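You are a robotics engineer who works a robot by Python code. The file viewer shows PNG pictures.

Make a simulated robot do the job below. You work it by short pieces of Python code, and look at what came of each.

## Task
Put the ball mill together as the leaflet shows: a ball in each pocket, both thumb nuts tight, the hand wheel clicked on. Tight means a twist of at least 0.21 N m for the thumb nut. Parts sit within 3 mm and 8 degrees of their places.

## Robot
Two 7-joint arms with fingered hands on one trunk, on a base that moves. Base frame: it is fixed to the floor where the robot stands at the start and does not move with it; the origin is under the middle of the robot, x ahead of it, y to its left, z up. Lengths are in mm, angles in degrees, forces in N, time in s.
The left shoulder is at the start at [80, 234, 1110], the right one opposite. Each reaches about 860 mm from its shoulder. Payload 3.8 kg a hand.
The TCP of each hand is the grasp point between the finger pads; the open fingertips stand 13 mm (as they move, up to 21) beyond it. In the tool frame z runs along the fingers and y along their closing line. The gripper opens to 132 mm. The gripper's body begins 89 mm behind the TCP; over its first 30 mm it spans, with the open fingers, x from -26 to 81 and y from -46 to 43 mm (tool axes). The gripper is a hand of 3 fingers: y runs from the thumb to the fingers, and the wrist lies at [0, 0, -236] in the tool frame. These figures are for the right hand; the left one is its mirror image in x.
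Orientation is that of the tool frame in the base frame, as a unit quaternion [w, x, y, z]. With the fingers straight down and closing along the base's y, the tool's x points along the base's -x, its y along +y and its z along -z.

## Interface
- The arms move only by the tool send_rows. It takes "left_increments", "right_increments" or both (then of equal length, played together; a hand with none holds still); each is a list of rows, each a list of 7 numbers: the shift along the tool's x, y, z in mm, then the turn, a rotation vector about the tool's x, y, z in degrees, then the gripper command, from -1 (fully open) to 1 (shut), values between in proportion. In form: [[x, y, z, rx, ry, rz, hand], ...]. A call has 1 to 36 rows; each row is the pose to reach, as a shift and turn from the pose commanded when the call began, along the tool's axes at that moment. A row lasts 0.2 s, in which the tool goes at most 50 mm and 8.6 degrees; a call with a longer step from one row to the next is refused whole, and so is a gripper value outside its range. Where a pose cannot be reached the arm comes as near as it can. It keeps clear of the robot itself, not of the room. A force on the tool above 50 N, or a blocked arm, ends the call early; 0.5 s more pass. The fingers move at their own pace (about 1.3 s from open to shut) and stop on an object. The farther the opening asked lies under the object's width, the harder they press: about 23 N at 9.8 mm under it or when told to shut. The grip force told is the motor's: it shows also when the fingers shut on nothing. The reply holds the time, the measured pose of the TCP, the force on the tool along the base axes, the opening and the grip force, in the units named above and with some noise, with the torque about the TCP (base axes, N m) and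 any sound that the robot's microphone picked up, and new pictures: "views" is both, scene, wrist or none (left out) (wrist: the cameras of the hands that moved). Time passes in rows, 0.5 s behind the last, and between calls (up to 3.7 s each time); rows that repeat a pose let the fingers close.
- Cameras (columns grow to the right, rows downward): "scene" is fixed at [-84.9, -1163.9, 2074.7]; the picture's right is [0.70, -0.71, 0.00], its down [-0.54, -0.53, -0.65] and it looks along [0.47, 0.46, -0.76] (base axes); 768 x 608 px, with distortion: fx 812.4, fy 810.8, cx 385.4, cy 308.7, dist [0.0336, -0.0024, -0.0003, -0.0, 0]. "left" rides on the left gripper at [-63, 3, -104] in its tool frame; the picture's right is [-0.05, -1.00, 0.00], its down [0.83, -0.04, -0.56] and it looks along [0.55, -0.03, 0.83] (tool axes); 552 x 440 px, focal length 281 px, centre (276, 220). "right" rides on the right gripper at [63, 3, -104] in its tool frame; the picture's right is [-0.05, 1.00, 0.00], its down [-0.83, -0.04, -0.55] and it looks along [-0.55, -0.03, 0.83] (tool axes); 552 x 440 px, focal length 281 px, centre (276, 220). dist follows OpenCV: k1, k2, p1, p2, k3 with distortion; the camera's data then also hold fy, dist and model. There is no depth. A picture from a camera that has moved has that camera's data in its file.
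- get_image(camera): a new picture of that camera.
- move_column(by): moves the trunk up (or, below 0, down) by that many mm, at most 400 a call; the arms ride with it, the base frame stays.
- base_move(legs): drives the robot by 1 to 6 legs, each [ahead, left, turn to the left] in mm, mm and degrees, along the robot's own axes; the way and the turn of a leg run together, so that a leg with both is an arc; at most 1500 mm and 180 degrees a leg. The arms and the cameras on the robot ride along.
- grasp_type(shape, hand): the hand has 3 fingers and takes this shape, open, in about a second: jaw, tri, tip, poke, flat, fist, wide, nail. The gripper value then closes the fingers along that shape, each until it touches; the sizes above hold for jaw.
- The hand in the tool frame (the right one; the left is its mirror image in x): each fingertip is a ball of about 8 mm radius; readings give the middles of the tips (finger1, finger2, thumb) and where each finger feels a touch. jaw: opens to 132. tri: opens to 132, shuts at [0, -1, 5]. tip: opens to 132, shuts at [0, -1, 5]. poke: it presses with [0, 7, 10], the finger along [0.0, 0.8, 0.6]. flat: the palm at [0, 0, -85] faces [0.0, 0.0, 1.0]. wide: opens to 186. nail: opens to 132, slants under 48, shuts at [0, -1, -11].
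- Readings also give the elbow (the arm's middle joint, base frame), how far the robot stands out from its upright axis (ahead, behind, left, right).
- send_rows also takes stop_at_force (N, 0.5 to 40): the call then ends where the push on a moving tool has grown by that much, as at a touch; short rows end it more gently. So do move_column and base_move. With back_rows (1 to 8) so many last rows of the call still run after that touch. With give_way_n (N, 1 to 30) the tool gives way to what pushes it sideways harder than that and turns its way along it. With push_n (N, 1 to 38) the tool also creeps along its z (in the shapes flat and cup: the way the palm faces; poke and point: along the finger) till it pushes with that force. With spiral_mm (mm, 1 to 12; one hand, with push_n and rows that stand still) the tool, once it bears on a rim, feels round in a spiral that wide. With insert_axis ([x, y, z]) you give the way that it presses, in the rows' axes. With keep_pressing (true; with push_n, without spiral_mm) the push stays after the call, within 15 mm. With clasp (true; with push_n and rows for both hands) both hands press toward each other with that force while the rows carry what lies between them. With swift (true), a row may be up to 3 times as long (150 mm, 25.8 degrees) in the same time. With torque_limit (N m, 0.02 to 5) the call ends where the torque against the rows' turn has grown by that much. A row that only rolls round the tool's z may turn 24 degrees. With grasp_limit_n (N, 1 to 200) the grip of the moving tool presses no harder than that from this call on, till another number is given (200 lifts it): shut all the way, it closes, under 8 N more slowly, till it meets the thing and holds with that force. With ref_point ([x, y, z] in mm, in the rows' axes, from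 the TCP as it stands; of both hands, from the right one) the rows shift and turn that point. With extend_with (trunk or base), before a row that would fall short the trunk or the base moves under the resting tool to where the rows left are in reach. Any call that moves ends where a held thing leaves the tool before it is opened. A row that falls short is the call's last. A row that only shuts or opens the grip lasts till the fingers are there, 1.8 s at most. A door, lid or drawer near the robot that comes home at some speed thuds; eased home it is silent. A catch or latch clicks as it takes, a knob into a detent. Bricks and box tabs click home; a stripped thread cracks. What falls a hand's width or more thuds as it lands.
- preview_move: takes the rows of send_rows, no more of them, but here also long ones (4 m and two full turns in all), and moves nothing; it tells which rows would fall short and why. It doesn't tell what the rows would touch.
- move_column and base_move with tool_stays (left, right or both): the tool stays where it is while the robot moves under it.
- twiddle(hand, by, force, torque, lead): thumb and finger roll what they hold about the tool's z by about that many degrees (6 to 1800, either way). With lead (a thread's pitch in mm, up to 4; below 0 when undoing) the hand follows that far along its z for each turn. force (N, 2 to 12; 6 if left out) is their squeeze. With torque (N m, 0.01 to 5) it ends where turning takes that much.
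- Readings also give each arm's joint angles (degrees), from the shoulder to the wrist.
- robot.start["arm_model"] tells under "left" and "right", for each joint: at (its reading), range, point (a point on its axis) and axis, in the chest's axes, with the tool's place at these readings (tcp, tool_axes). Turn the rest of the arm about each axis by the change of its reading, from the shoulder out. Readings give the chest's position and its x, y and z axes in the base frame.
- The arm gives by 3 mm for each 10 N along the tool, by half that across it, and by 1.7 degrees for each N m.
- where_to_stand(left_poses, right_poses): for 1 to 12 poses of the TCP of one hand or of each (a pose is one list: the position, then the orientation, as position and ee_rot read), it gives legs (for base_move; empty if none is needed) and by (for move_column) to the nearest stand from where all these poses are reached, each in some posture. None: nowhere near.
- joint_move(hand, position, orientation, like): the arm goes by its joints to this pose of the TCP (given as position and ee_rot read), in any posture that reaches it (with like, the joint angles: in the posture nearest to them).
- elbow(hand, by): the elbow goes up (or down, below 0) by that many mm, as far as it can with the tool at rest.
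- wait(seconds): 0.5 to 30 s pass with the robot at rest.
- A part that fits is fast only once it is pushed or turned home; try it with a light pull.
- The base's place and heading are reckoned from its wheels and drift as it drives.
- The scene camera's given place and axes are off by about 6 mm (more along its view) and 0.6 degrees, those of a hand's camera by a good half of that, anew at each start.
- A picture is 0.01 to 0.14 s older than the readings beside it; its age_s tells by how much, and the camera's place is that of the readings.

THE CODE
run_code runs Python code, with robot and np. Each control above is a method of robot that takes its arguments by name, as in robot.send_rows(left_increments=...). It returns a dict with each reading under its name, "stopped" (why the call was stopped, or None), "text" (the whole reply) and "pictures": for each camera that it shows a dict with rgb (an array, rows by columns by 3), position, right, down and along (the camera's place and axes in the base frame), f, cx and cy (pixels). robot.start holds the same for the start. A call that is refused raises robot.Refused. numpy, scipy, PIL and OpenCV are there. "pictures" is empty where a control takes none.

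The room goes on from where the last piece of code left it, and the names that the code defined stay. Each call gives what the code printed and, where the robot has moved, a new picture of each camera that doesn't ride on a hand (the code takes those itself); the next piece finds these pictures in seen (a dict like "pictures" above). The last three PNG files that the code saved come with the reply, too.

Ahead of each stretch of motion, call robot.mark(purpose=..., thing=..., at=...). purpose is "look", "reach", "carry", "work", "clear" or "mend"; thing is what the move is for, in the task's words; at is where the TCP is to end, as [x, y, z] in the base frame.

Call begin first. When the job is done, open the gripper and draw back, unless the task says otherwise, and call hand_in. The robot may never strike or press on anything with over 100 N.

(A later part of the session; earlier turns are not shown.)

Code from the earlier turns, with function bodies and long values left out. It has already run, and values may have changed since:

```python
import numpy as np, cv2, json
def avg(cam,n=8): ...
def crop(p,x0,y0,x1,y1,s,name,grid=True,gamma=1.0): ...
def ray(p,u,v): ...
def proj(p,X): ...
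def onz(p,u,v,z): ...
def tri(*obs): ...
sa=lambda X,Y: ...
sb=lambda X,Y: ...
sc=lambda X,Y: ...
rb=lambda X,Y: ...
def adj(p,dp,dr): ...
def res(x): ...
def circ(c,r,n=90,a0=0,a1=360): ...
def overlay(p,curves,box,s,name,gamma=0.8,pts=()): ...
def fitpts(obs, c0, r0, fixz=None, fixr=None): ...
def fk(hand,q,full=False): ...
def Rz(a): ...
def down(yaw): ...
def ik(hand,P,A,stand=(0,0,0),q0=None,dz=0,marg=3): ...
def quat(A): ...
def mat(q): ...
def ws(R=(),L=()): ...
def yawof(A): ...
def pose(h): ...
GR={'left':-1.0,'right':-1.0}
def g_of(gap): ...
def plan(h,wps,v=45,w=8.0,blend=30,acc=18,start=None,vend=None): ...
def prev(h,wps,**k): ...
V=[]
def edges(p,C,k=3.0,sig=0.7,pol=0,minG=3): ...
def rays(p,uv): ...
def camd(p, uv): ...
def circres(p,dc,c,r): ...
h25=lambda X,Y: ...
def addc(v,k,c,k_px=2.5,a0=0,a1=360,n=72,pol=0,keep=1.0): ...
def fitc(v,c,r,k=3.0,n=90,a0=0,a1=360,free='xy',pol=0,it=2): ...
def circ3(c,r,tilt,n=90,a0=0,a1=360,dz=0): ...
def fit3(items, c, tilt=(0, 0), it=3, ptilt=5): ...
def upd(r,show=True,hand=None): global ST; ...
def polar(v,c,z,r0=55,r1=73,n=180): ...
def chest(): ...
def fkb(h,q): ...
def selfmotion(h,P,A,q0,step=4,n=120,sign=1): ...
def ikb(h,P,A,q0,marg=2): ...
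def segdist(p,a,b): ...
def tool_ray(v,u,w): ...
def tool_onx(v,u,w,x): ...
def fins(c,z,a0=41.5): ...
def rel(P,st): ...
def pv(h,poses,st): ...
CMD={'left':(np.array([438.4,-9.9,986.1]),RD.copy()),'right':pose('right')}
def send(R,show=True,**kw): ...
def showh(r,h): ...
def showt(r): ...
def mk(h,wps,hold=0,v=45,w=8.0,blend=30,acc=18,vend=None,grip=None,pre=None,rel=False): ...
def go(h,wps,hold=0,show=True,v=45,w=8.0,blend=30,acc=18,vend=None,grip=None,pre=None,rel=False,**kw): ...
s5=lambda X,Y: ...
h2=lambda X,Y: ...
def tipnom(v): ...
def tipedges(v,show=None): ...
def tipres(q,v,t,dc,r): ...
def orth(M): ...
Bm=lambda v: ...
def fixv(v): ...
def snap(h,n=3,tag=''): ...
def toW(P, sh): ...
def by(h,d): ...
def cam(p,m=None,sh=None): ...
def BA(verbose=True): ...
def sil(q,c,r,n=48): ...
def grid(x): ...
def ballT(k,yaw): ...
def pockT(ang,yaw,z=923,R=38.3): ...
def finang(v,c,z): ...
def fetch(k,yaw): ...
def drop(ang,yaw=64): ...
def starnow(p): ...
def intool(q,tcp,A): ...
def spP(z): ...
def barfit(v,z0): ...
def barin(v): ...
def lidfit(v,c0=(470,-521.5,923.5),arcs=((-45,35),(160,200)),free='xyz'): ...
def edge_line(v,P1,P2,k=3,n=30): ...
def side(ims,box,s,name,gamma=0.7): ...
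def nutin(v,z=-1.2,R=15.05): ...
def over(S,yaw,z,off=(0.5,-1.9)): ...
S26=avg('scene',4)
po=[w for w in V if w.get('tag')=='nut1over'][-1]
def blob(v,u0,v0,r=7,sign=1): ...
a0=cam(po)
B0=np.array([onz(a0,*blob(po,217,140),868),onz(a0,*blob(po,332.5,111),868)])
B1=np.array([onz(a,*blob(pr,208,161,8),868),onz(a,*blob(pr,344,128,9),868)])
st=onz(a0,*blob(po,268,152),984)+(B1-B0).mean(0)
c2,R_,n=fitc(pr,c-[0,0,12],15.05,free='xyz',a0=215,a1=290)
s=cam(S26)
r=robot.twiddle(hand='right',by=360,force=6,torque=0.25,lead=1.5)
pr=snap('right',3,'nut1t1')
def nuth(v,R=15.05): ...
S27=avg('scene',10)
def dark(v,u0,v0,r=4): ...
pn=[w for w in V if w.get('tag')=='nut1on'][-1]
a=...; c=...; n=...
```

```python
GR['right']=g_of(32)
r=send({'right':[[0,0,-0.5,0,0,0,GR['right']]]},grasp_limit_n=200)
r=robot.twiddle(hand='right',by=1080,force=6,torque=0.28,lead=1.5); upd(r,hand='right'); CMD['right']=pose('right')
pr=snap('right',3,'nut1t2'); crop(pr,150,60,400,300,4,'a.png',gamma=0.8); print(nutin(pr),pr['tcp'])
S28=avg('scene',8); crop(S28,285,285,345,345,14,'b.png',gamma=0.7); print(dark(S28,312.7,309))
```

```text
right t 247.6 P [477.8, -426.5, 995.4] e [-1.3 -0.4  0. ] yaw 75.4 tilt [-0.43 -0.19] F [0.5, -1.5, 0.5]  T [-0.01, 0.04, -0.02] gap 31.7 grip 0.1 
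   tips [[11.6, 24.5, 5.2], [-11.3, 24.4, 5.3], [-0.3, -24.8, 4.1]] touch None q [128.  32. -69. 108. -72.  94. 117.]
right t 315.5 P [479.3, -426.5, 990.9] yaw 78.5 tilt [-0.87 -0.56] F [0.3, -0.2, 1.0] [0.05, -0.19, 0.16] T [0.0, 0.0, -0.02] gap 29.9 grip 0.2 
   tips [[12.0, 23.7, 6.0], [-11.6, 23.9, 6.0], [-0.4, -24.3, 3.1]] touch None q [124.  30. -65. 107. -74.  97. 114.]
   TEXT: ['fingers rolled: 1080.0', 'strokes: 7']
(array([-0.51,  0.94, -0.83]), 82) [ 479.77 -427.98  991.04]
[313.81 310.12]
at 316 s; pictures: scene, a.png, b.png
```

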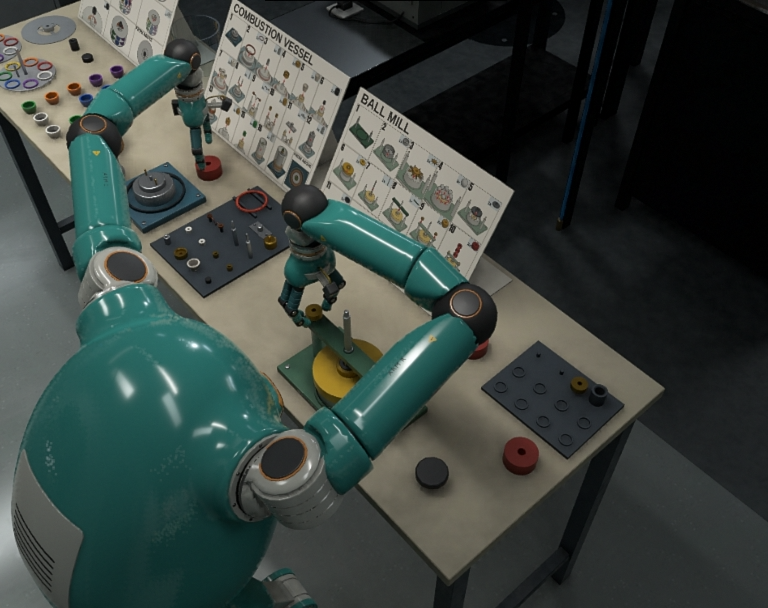

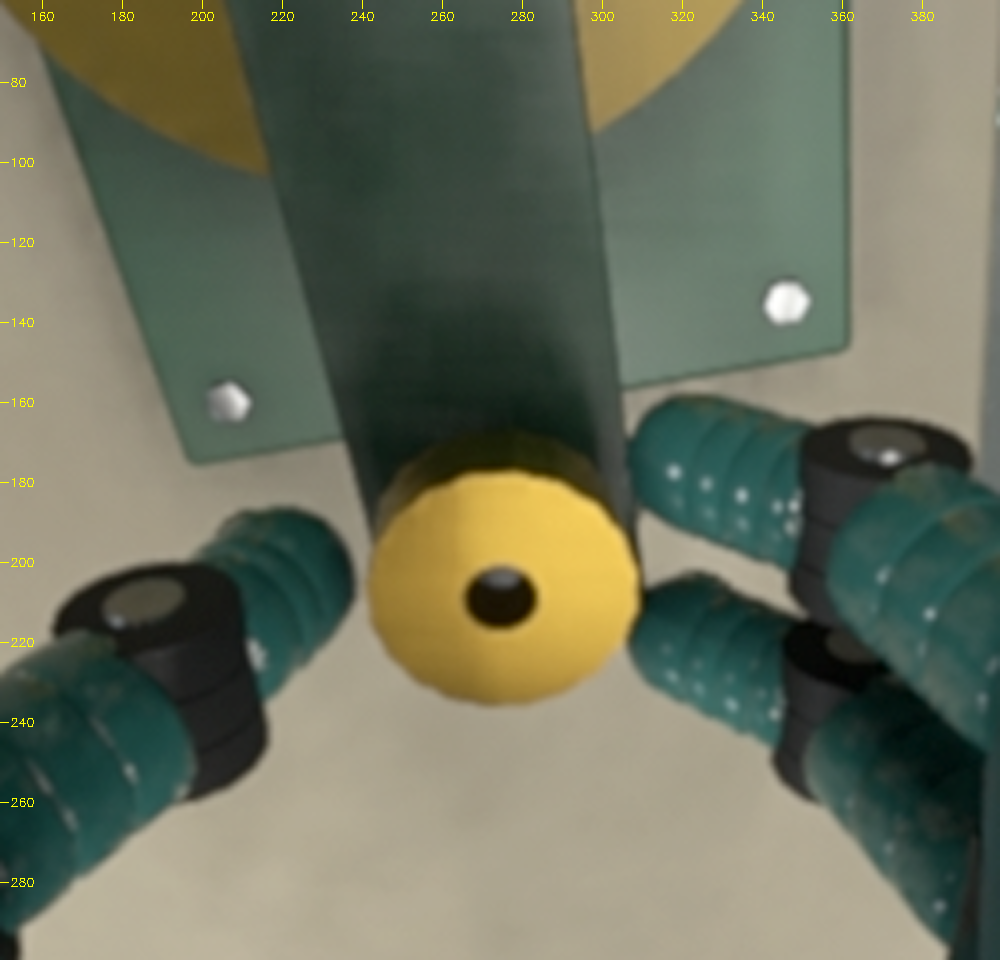

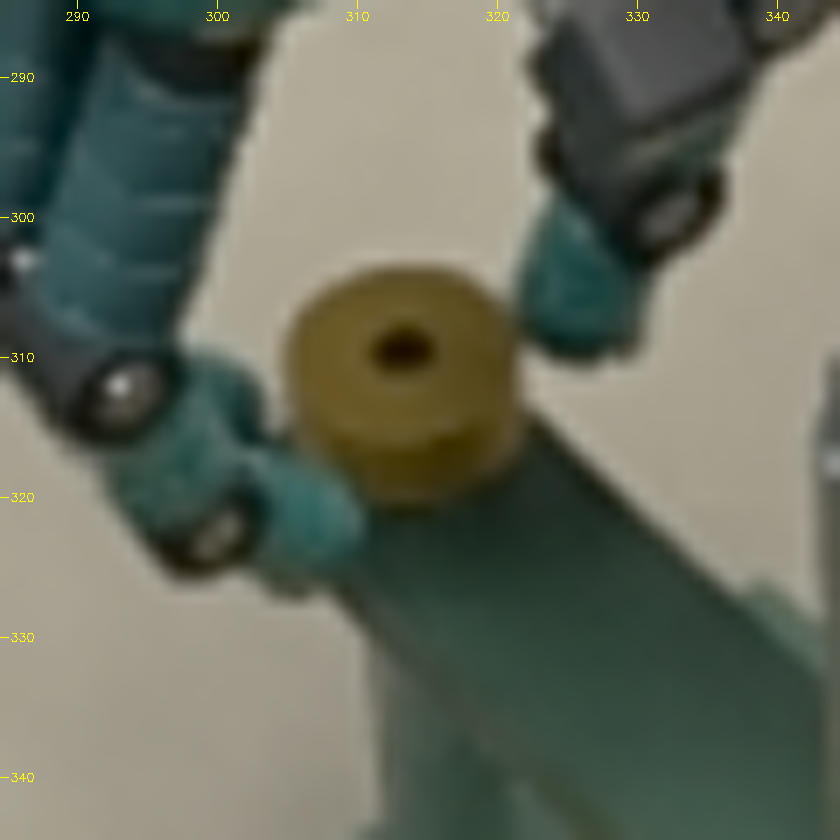

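```python
r=robot.twiddle(hand='right',by=1800,force=6,torque=0.28,lead=0.9); upd(r,hand='right'); CMD['right']=pose('right')
pr=snap('right',3,'nut1t3'); crop(pr,150,60,400,300,4,'a.png',gamma=0.8); print(nutin(pr,0.5),pr['tcp'])
S29=avg('scene',8); crop(S29,285,285,345,345,14,'b.png',gamma=0.7); print(dark(S29,313,311.5))
```

```text
right t 349.5 P [474.6, -426.0, 991.0] yaw 108.4 tilt [-0.76 -0.86] F [1.9, 0.9, -0.1] [0.14, 0.36, 0.21] T [-0.01, 0.02, -0.01] gap 30.3 grip 0.1 
   tips [[11.3, 23.2, 6.6], [-11.8, 23.0, 6.6], [0.4, -24.7, 4.1]] touch [None, None, [1.0, -18.5, 4.5]] q [122.  28. -63. 108. -76. 100.  86.]
   TEXT: ['fingers rolled: 153.0', 'strokes: 4']
(array([ 1.18, -3.36, -1.35]), 88) [ 474.81 -426.14  990.76]
[314.34 311.7 ]
at 350 s; pictures: scene, a.png, b.png
```

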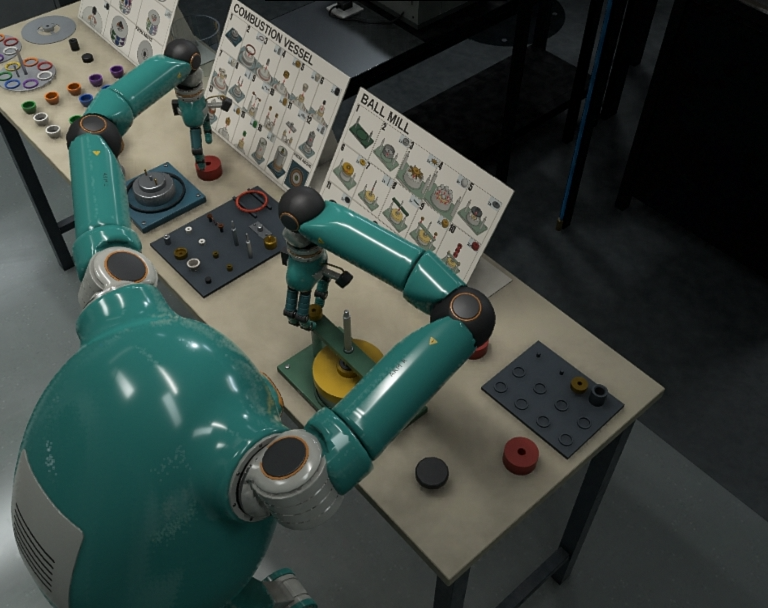

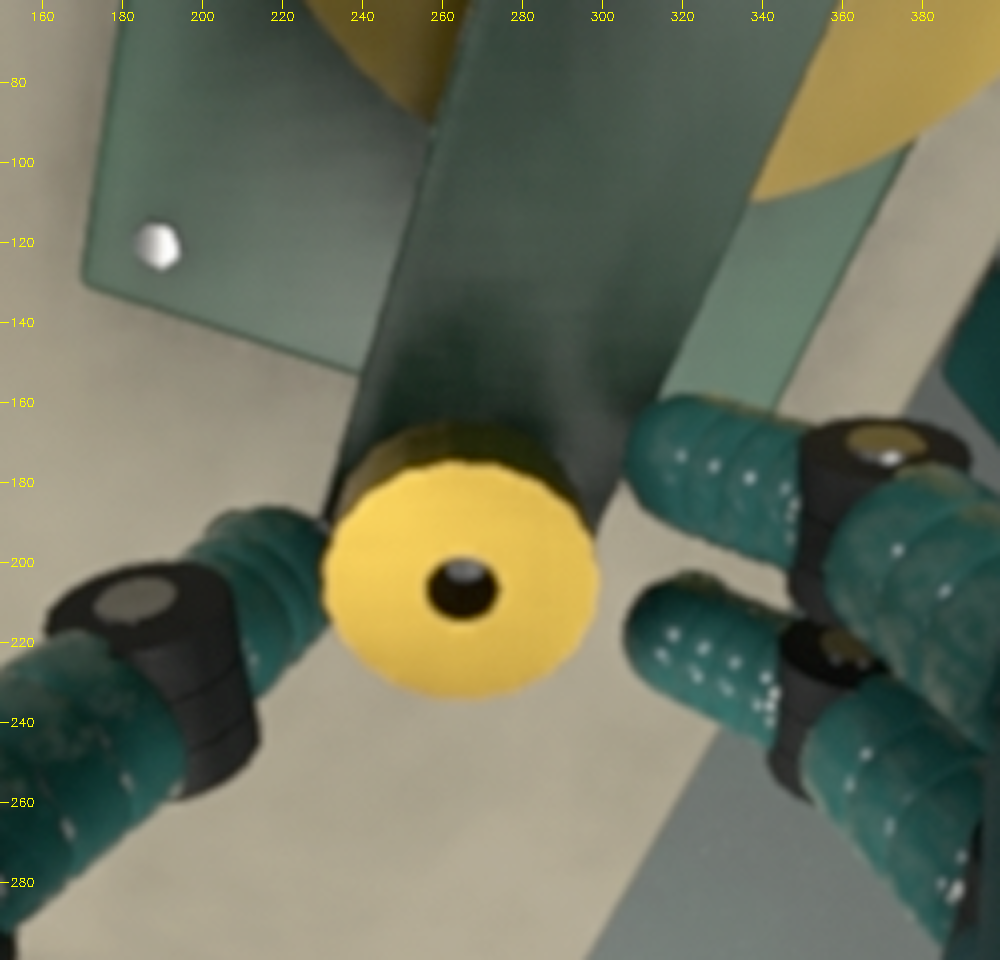

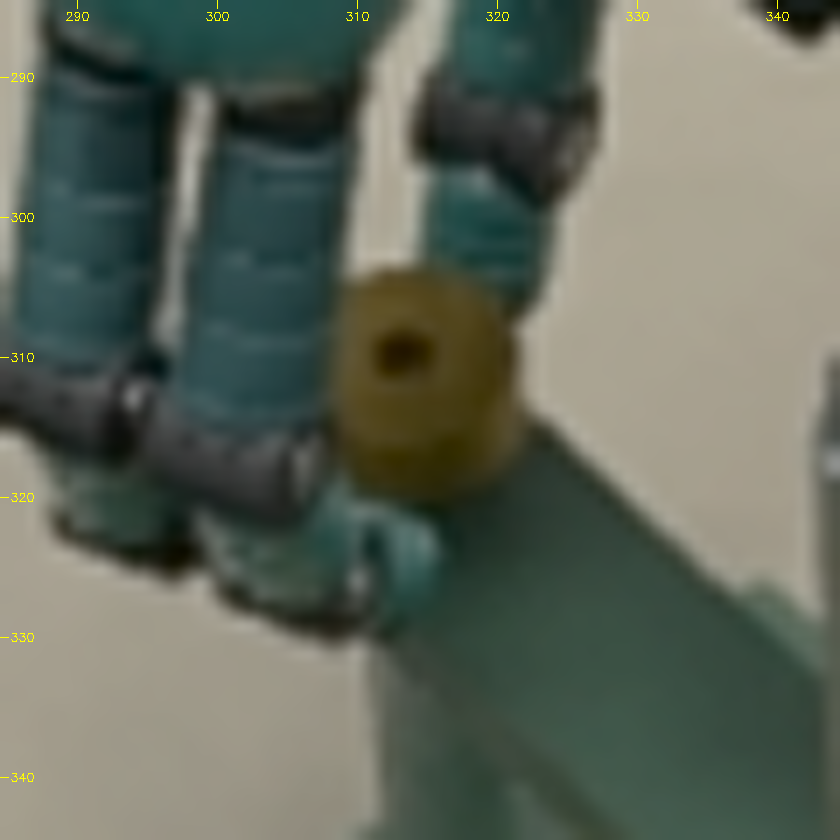

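```python
print(r['text']); print({k:v for k,v in r.items() if k not in ('text','pictures')})
print(dark(S29,313,309.7,3),dark(S28,313,309.7,3))
for tg in ('nut1t2','nut1t3'):
    v=[w for w in V if w.get('tag')==tg][-1]; c,n=nuth(v); a=cam(v)
    y,f=fit3([(v,64.7,0,35,70,3),(v,64.7,0,110,140,3)],np.array([470,-520,923.]),ptilt=0.01); print(c,y[:3],c-y[:3])
side([[w for w in V if w.get('tag')=='nut1t2'][-1],pr],(245,185,295,230),10,'a.png')
```

```text
time: 349.5
left_position: [662.6, 153.7, 913.0]
left_ee_rot: [0.0, 0.342, 0.94, -0.001]
left_wrist_force: [0.4, 0.6, -0.4]
left_mean force: [-0.02, 0.11, 0.05]
left_ft_torque: [0.01, -0.04, 0.01]
left_finger_gap: 72.3
left_grasp_force: 0.0
left_shape: jaw
left_fingertips: [[-12.1, 45.3, 4.8], [12.2, 45.3, 4.7], [-0.2, -44.8, 3.5]]
left_joint angles: [91.8, 94.2, -75.1, 51.1, -75.1, 88.1, -146.9]
left_elbow: [385.7, 39.0, 1154.1]
right_position: [474.6, -426.0, 991.0]
right_ee_rot: [0.01, 0.811, -0.585, -0.001]
right_wrist_force: [1.9, 0.9, -0.1]
right_mean force: [0.14, 0.36, 0.21]
right_ft_torque: [-0.01, 0.02, -0.01]
right_finger_gap: 30.3
right_grasp_force: 0.1
right_shape: tip
right_fingertips: [[11.3, 23.2, 6.6], [-11.8, 23.0, 6.6], [0.4, -24.7, 4.1]]
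right_touch: [-, -, [1.0, -18.5, 4.5]]
right_joint angles: [122.0, 28.5, -62.6, 107.9, -75.8, 99.9, 86.1]
right_elbow: [520.7, -711.1, 1169.7]
trunk travel left (down, up): [-399.0, 83.0]
robot x, y, heading: [142.5, -473.1, -3.9]
stands out: [559.0, 280.0, 730.0, 304.0]
chest position: [173.1, -474.7, 1099.2]
chest axes: [[0.9113, -0.0616, -0.4072], [0.0674, 0.9977, -0.0001], [0.4063, -0.0274, 0.9133]]
fingers rolled: 153.0
strokes: 4
stopped: the twist at the wrist rose to the torque asked for
{'stopped': 'the twist at the wrist rose to the torque asked for', 'time': 349.5, 'left_position': [662.6, 153.7, 913.0], 'left_ee_rot': [0.0, 0.342, 0.94, -0.001], 'left_wrist_force': [0.4, 0.6, -0.4], 'left_mean force': [-0.02, 0.11, 0.05], 'left_ft_torque': [0.01, -0.04, 0.01], 'left_finger_gap': 72.3, 'left_grasp_force': 0.0, 'left_shape': 'jaw', 'left_fingertips': [[-12.1, 45.3, 4.8], [12.2, 45.3, 4.7], [-0.2, -44.8, 3.5]], 'left_joint angles': [91.8, 94.2, -75.1, 51.1, -75.1, 88.1, -146.9], 'left_elbow': [385.7, 39.0, 1154.1], 'right_position': [474.6, -426.0, 991.0], 'right_ee_rot': [0.01, 0.811, -0.585, -0.001], 'right_wrist_force': [1.9, 0.9, -0.1], 'right_mean force': [0.14, 0.36, 0.21], 'right_ft_torque': [-0.01, 0.02, -0.01], 'right_finger_gap': 30.3, 'right_grasp_force': 0.1, 'right_shape': 'tip', 'right_fingertips': [[11.3, 23.2, 6.6], [-11.8, 23.0, 6.6], [0.4, -24.7, 4.1]], 'right_touch': [None, None, [1.0, -18.5, 4.5]], 'right_joint angles': [122.0, 28.5, -62.6, 107.9, -75.8, 99.9, 86.1], 'right_elbow': [520.7, -711.1, 1169.7], 'trunk travel left (down, up)': [-399.0, 83.0], 'robot x, y, heading': [142.5, -473.1, -3.9], 'stands out': [559.0, 280.0, 730.0, 304.0], 'chest position': [173.1, -474.7, 1099.2], 'chest axes': [[0.9113, -0.0616, -0.4072], [0.0674, 0.9977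, -0.0001], [0.4063, -0.0274, 0.9133]], 'fingers rolled': 153.0, 'strokes': 4}
[314.01 310.5 ] [313.82 310.16]
Traceback (most recent call last):
  File "code116", line 5, in <module>
    y,f=fit3([(v,64.7,0,35,70,3),(v,64.7,0,110,140,3)],np.array([470,-520,923.]),ptilt=0.01); print(c,y[:3],c-y[:3])
        ~~~~^^^^^^^^^^^^^^^^^^^^^^^^^^^^^^^^^^^^^^^^^^^^^^^^^^^^^^^^^^^^^^^^^^^^^^^^^^^^^^^^
  File "code20", line 16, in fit3
    q=cam(v); e=edges(q,circ3(y[:3],r,y[3:],70,a0,a1,dz),k if i==0 else min(k,2)); E.append((q,camd(v,e),r,dz))
                                                                                               ~~~~^^^^^
  File "code13", line 23, in camd
    B=np.array([p['right'],p['down'],p['along']]); return rays(p,np.array(uv,float))@np.linalg.inv(B)
                                                          ~~~~^^^^^^^^^^^^^^^^^^^^^^
  File "code13", line 21, in rays
    return np.array([ray(p,u,v)[1] for u,v in uv]) if 'dist' in p else (lambda d:d/np.linalg.norm(d,axis=1)[:,None])(((uv[:,0]-p['cx'])/p['f'])[:,None]*p['right']+((uv[:,1]-p['cy'])/p['f'])[:,None]*p['down']+p['along'])
                                                                                                                       ~~^^^^^
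IndexError: too many indices for array: array is 1-dimensional, but 2 were indexed
at 350 s; pictures: none, as the robot has not moved
```

```python
def facet(v,c=None):
    # phase of the nut's facets about its axis (world frame)
    a=cam(v); 
    if c is None: c,n=nuth(v)
    e=edges(a,circ(c,15.05,360),2.5); X=np.array([onz(a,*p,c[2]) for p in e])-c
    th=np.arctan2(X[:,1],X[:,0]); rr=np.hypot(X[:,0],X[:,1]); ok=np.abs(rr-np.median(rr))<0.5
    out={}
    for N in (16,18,20,22,24):
        z=((rr-np.median(rr))*np.exp(1j*N*th))[ok].mean(); out[N]=(round(abs(z),3),round(np.degrees(np.angle(z))/N,2))
    return out
print(facet(pr))
GR['right']=g_of(30.3)
rows=[[0.9,-1.4,0,0,0,0,GR['right']],[0.9,-1.4,0,0,0,0,1.0],[0.9,-1.4,0,0,0,0,1.0]]
r=send({'right':rows})
p1=snap('right',3,'nut1g'); print(nutin(p1),facet(p1))
```

```text
{16: (np.float64(0.076), np.float64(-8.34)), 18: (np.float64(0.044), np.float64(-6.25)), 20: (np.float64(0.02), np.float64(5.77)), 22: (np.float64(0.041), np.float64(-5.69)), 24: (np.float64(0.039), np.float64(-3.36))}
right t 351.0 P [475.9, -425.6, 989.5] e [-0.3  0.8 -1.5] yaw 108.4 tilt [-0.66 -0.52] F [-1.2, 2.2, -0.8] [-1.21, 0.37, 0.01] T [-0.03, 0.05, 0.09] gap 20.0 grip 23.4 
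   tips [[12.4, 13.5, 6.0], [-12.4, 12.9, 4.8], [0.3, -22.5, 4.5]] touch [[9.7, 8.7, 5.3], [-8.7, 9.5, 5.1], [1.0, -17.0, 3.8]] q [123.  29. -64. 108. -75.  98.  85.]
(array([ 0.86, -2.39, -2.23]), 85) {16: (np.float64(0.005), np.float64(-8.59)), 18: (np.float64(0.005), np.float64(-3.09)), 20: (np.float64(0.049), np.float64(2.0)), 22: (np.float64(0.006), np.float64(0.65)), 24: (np.float64(0.001), np.float64(2.65))}
at 351 s; pictures: scene
```

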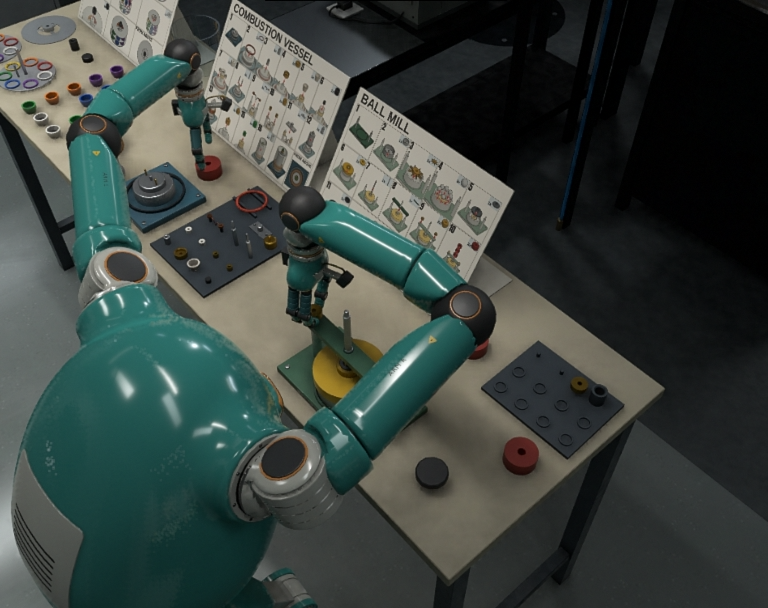

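```python
rows=[[0,0,0,0,0,1.5*(i+1),1.0] for i in range(14)]
r=robot.send_rows(right_increments=rows,torque_limit=0.2,ref_point=[0.8,-2.4,0]); upd(r,hand='right'); CMD['right']=pose('right'); print(r['stopped'])
p2=snap('right',3,'nut1chk'); print(nutin(p2),facet(p2)[20],yawof(p2['A']))
Ts=[robot.get_image(camera='right') for i in range(2)]; print([t.get('right_ft_torque') for t in Ts])
crop(p2,150,60,400,300,4,'a.png',gamma=0.8)
```

```text
right t 355.6 P [475.6, -427.2, 989.6] yaw 88.0 tilt [-0.83 -0.96] F [-0.8, -4.8, 0.2]  T [0.01, 0.01, 0.23] gap 18.7 grip 22.8 
   tips [[12.5, 11.8, 5.4], [-10.8, 13.5, 4.5], [0.8, -22.1, 3.4]] touch [[8.2, 7.7, 5.0], [-8.6, 9.6, 5.2], [-0.4, -16.3, 4.6]] q [125.  30. -66. 108. -74.  97. 105.]
None
(array([-1.24, -2.73, -2.02]), 79) (np.float64(0.055), np.float64(0.39)) 88.06110606041308
[None, None]
at 356 s; pictures: scene, a.png
```

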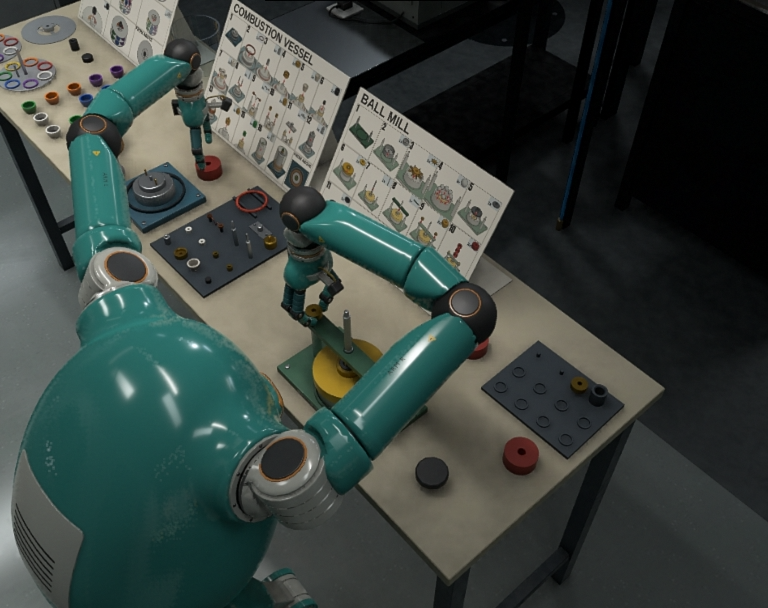

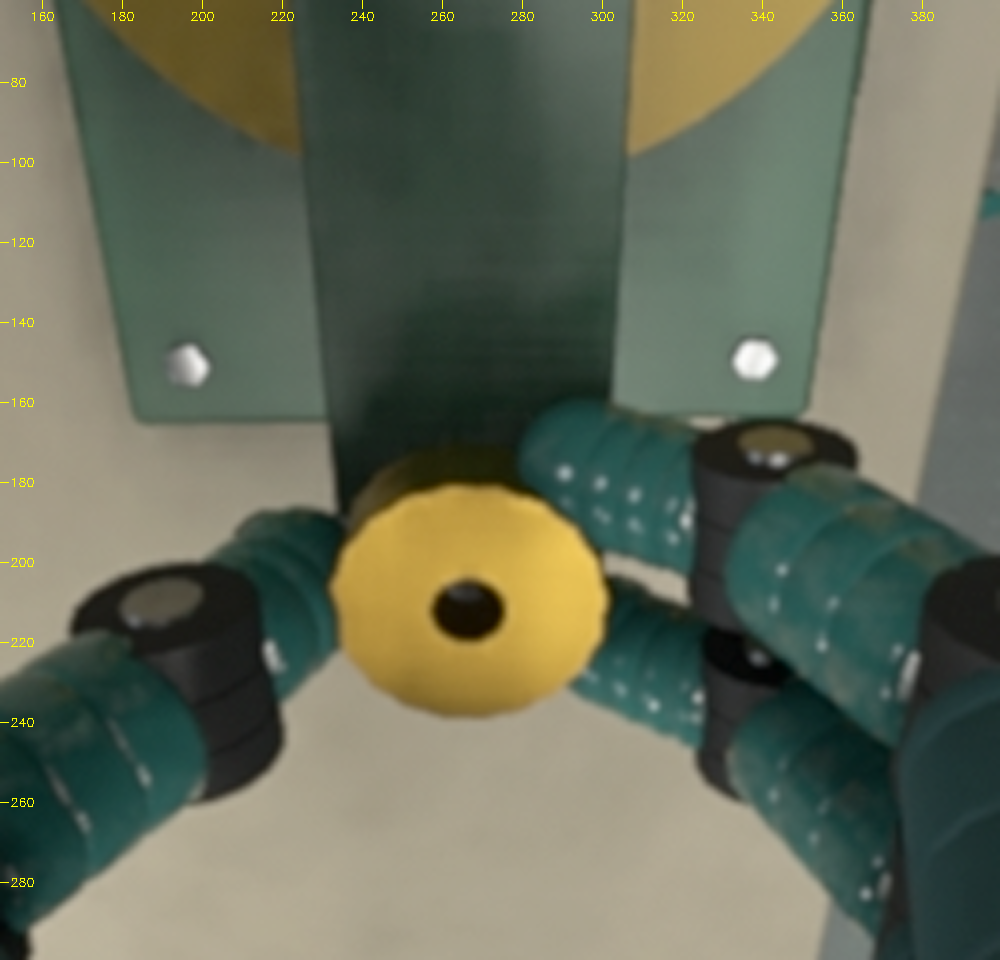

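```python
rows=[[0,0,0,0,0,1.0*(i+1),1.0] for i in range(8)]
r=robot.send_rows(right_increments=rows,torque_limit=0.12,ref_point=[-1.2,-2.7,0]); upd(r,hand='right'); CMD['right']=pose('right'); print(r['stopped'])
p3=snap('right',3,'nut1chk2'); print(nutin(p3),facet(p3)[20],yawof(p3['A']))
side([p1,p2,p3],(225,160,310,245),5,'a.png',gamma=0.8)
```

```text
right t 357.7 P [475.6, -427.5, 989.7] yaw 80.3 tilt [-0.65 -1.  ] F [-2.1, -5.1, -0.2]  T [0.01, 0.05, 0.34] gap 18.7 grip 22.7 
   tips [[11.9, 10.6, 5.5], [-10.8, 13.5, 4.5], [0.8, -22.1, 3.4]] touch [[8.1, 8.2, 5.3], [-8.1, 10.8, 4.5], [-0.1, -15.7, 3.9]] q [125.  30. -66. 108. -73.  96. 113.]
None
(array([-1.78, -2.62, -1.85]), 83) (np.float64(0.047), np.float64(-2.01)) 80.30314714637099
at 358 s; pictures: scene, t.png, a.png
```

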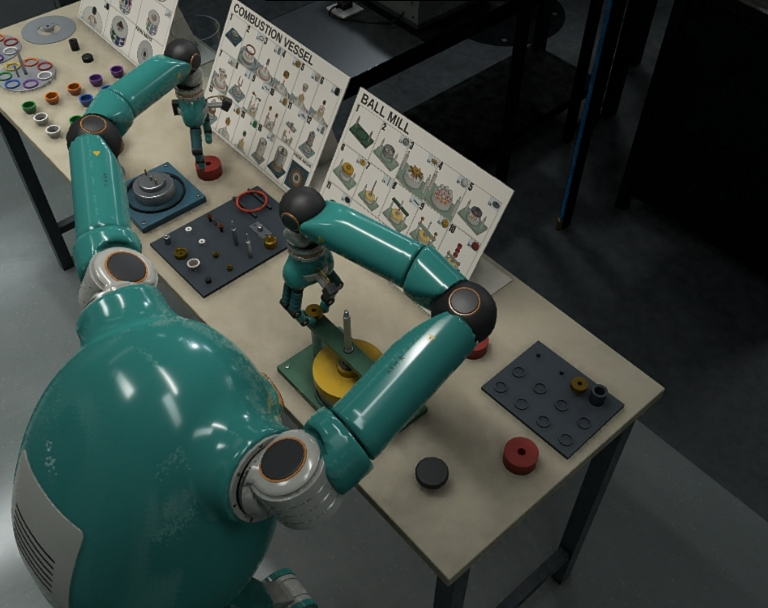

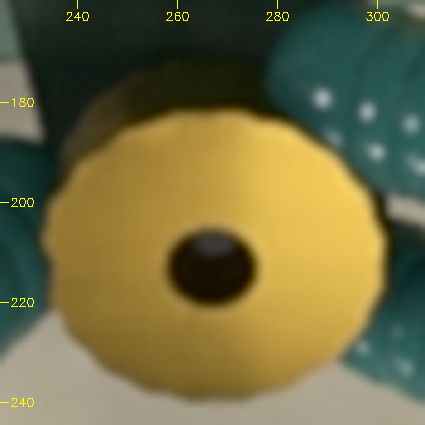

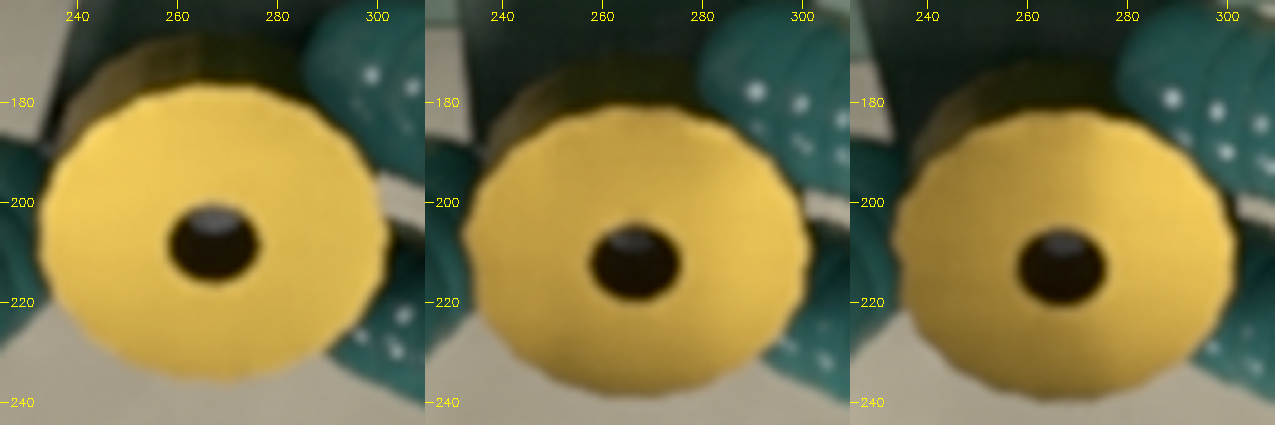

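```python
robot.mark(purpose='clear',thing='thumb nut',at=[476,-427,1060])
P0,A0=CMD['right']; g=g_of(42); GR['right']=1.0
r=send({'right':[[0,0,0,0,0,0,g]]},show=False)
N2G=np.array([756.2,-813.6,874.8])
robot.mark(purpose='reach',thing='thumb nut',at=[float(x) for x in N2G])
wr=[(P0+[0,0,62],78,g),((600,-445,1065),70,g),((725,-720,1010),60,g),((N2G[0],N2G[1],950),58,g),(N2G,58,g)]
r=go('right',wr,acc=12,blend=45,v=44,vend=5)
pr=snap('right',3,'nut2low'); crop(pr,100,60,400,300,3,'a.png',gamma=0.7); print(nutin(pr),pr['tcp'])
S30=avg('scene',8); crop(S30,285,285,345,345,14,'b.png',gamma=0.6)
```

```text
right t 364.5 P [748.6, -817.0, 875.1] e [-7.6 -3.4  0.3] yaw 56.9 tilt [-0.16  0.3 ] F [0.3, 0.4, 1.5]  T [0.03, 0.08, 0.01] gap 42.9 grip 0.0 
   tips [[12.6, 29.0, 5.3], [-12.2, 29.2, 5.1], [0.4, -30.7, 3.9]] touch [[13.1, 29.1, 13.8], None, None] q [103.  61. -73.  64. -86.  89.  56.]
(array([ 0.61, -0.64, -2.16]), 4) [ 748.43 -815.92  876.02]
at 364 s; pictures: scene, a.png, b.png
```

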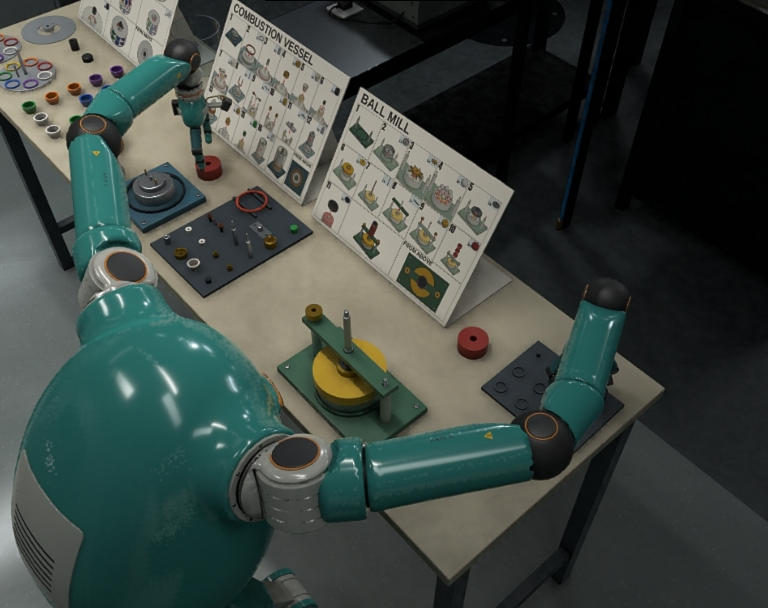

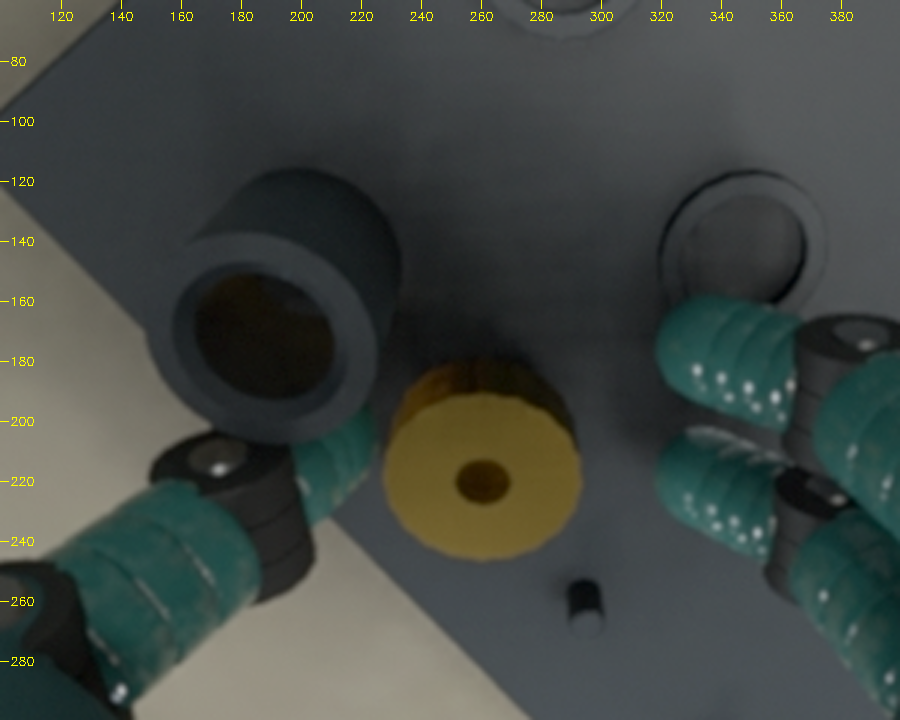

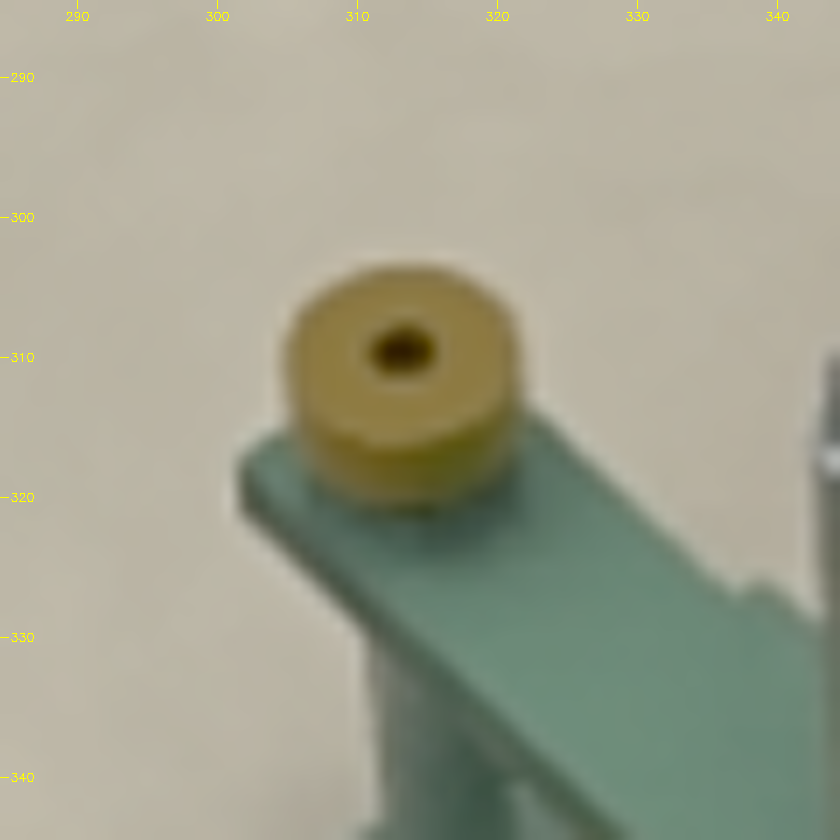

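```python
CMD['right']=pose('right')
a=cam(pr); c,R_,n=fitc(pr,onz(a,260.8,220.3,876.5),15.05,k=4,free='xyz',a0=-20,a1=250); ct=pr['A'].T@(c-pr['tcp']); print(c,n,ct)
ch,R_,n=fitc(pr,onz(a,188,172,885),15,k=6,free='xyr'); print('holder',ch,R_,n,pr['A'].T@(ch-pr['tcp']))
overlay(a,[circ(c,15.05),circ(ch,R_)],(120,100,400,300),3,'a.png')
```

```text
[ 756.63 -814.29  877.49] 90 [-5.85 -5.97 -1.49]
holder [ 763.   -851.21  885.  ] 14.39 77 [ 21.6  -31.38  -9.3 ]
at 364 s; pictures: a.png
```

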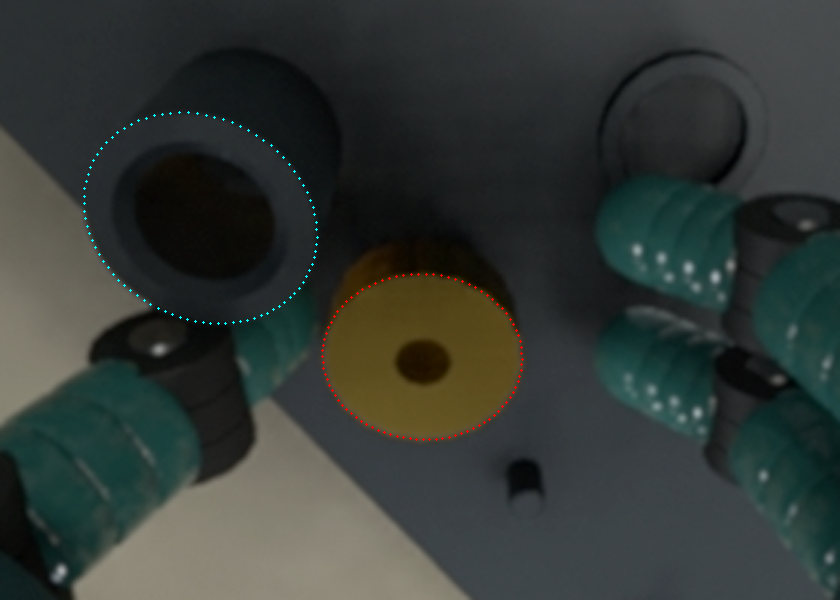

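```python
robot.mark(purpose='reach',thing='thumb nut',at=[755,-813.5,876])
d=[-5.7,-4.0,-0.8]
r=send({'right':[[-2.5,-1.3,-1.0,0,0,0,g],d+[0,0,0,g],d+[0,0,0,1.0],d+[0,0,0,1.0]]})
pr=snap('right',3,'nut2grip'); crop(pr,100,60,400,300,3,'a.png',gamma=0.7); print(nutin(pr),pr['tcp'],yawof(pr['A']))
```

```text
right t 366.7 P [756.4, -813.8, 874.8] e [ 1.3  0.6 -1.1] yaw 57.0 tilt [-0.06  0.36] F [0.0, -1.7, 0.5] [-0.34, -0.04, 0.32] T [0.05, 0.0, -0.01] gap 20.2 grip 16.1 
   tips [[11.8, 17.5, 6.5], [-11.1, 16.8, 5.1], [-1.2, -19.8, 3.9]] touch [[10.4, 11.7, 5.2], [-9.3, 11.6, 5.2], [2.4, -13.9, 3.9]] q [104.  60. -74.  62. -86.  89.  55.]
(array([ 0.6 , -0.24, -2.52]), 86) [ 755.91 -813.43  875.07] 56.908750531512744
at 367 s; pictures: scene, a.png
```

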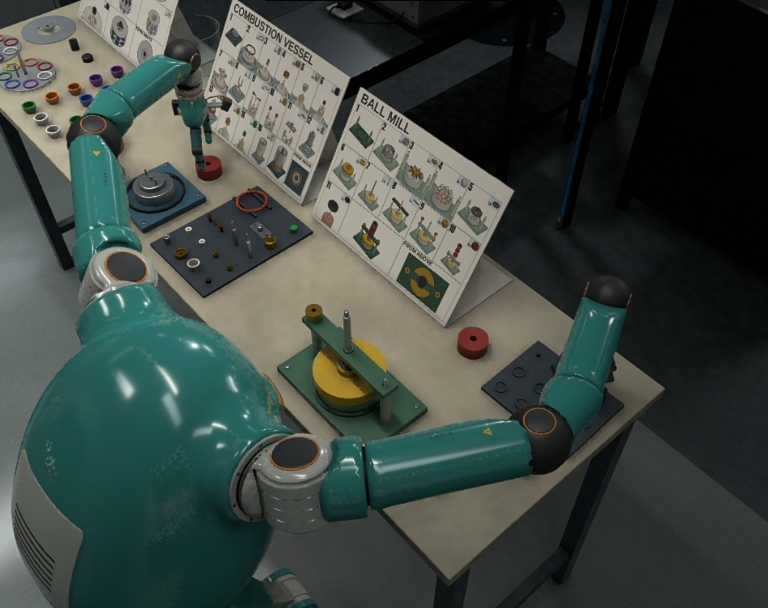

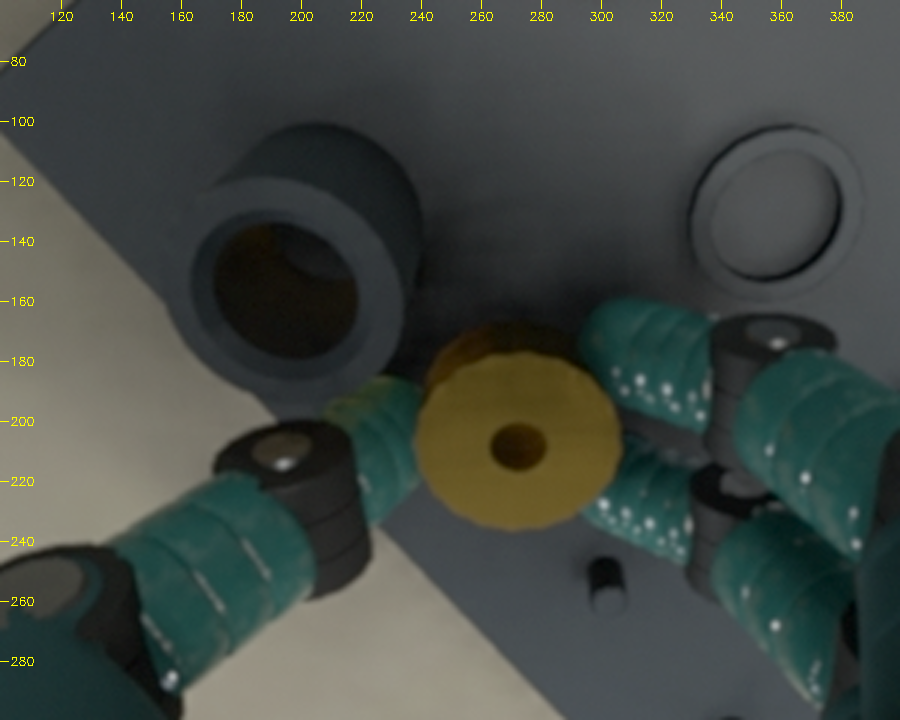

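```python
P0,A0=CMD['right']; yw=78; SR=np.array([463.0,-616.0,984.5])
wr=[(P0+[0,0,55],A0,1.0),((690,-770,1010),62,1.0),(over(SR,yw,1068,(0.6,-1))+[25,-15,0],yw,1.0),(over(SR,yw,1044,(0.6,-1)),yw,1.0)]
prev('right',wr+[(over(SR,yw,988),yw,1.0)])
robot.mark(purpose='carry',thing='thumb nut',at=[float(x) for x in over(SR,yw,995)])
r=go('right',wr,acc=9,blend=45,v=42)
pr=snap('right',3,'nut2over'); crop(pr,0,0,552,440,2,'a.png',gamma=0.8); print(nutin(pr),pr['tcp'])
S31=avg('scene',4); crop(S31,340,320,430,410,10,'b.png',gamma=0.8)
```

```text
15 rows: every row is in reach
right fingertips at the last pose, as now bent (base frame): [[441.0, -623.0, 981.0], [448.0, -600.0, 982.0], [481.0, -619.0, 983.0]]
right t 370.3 P [462.9, -614.1, 1043.2] e [ 0.8  1.1 -0.8] yaw 78.0 tilt [ 0.47 -0.21] F [0.1, -0.6, -1.0]  T [0.01, -0.05, -0.02] gap 19.7 grip 22.9 
   tips [[11.8, 17.5, 6.5], [-12.4, 15.0, 5.1], [0.1, -18.7, 4.4]] touch [[9.4, 12.8, 4.4], [-9.4, 10.3, 5.1], [0.8, -14.2, 4.4]] q [124.  68. -60. 129. -60.  98. 102.]
(array([ 1.63,  0.4 , -3.61]), 73) [ 461.76 -615.52 1042.23]
at 370 s; pictures: scene, a.png, b.png
```

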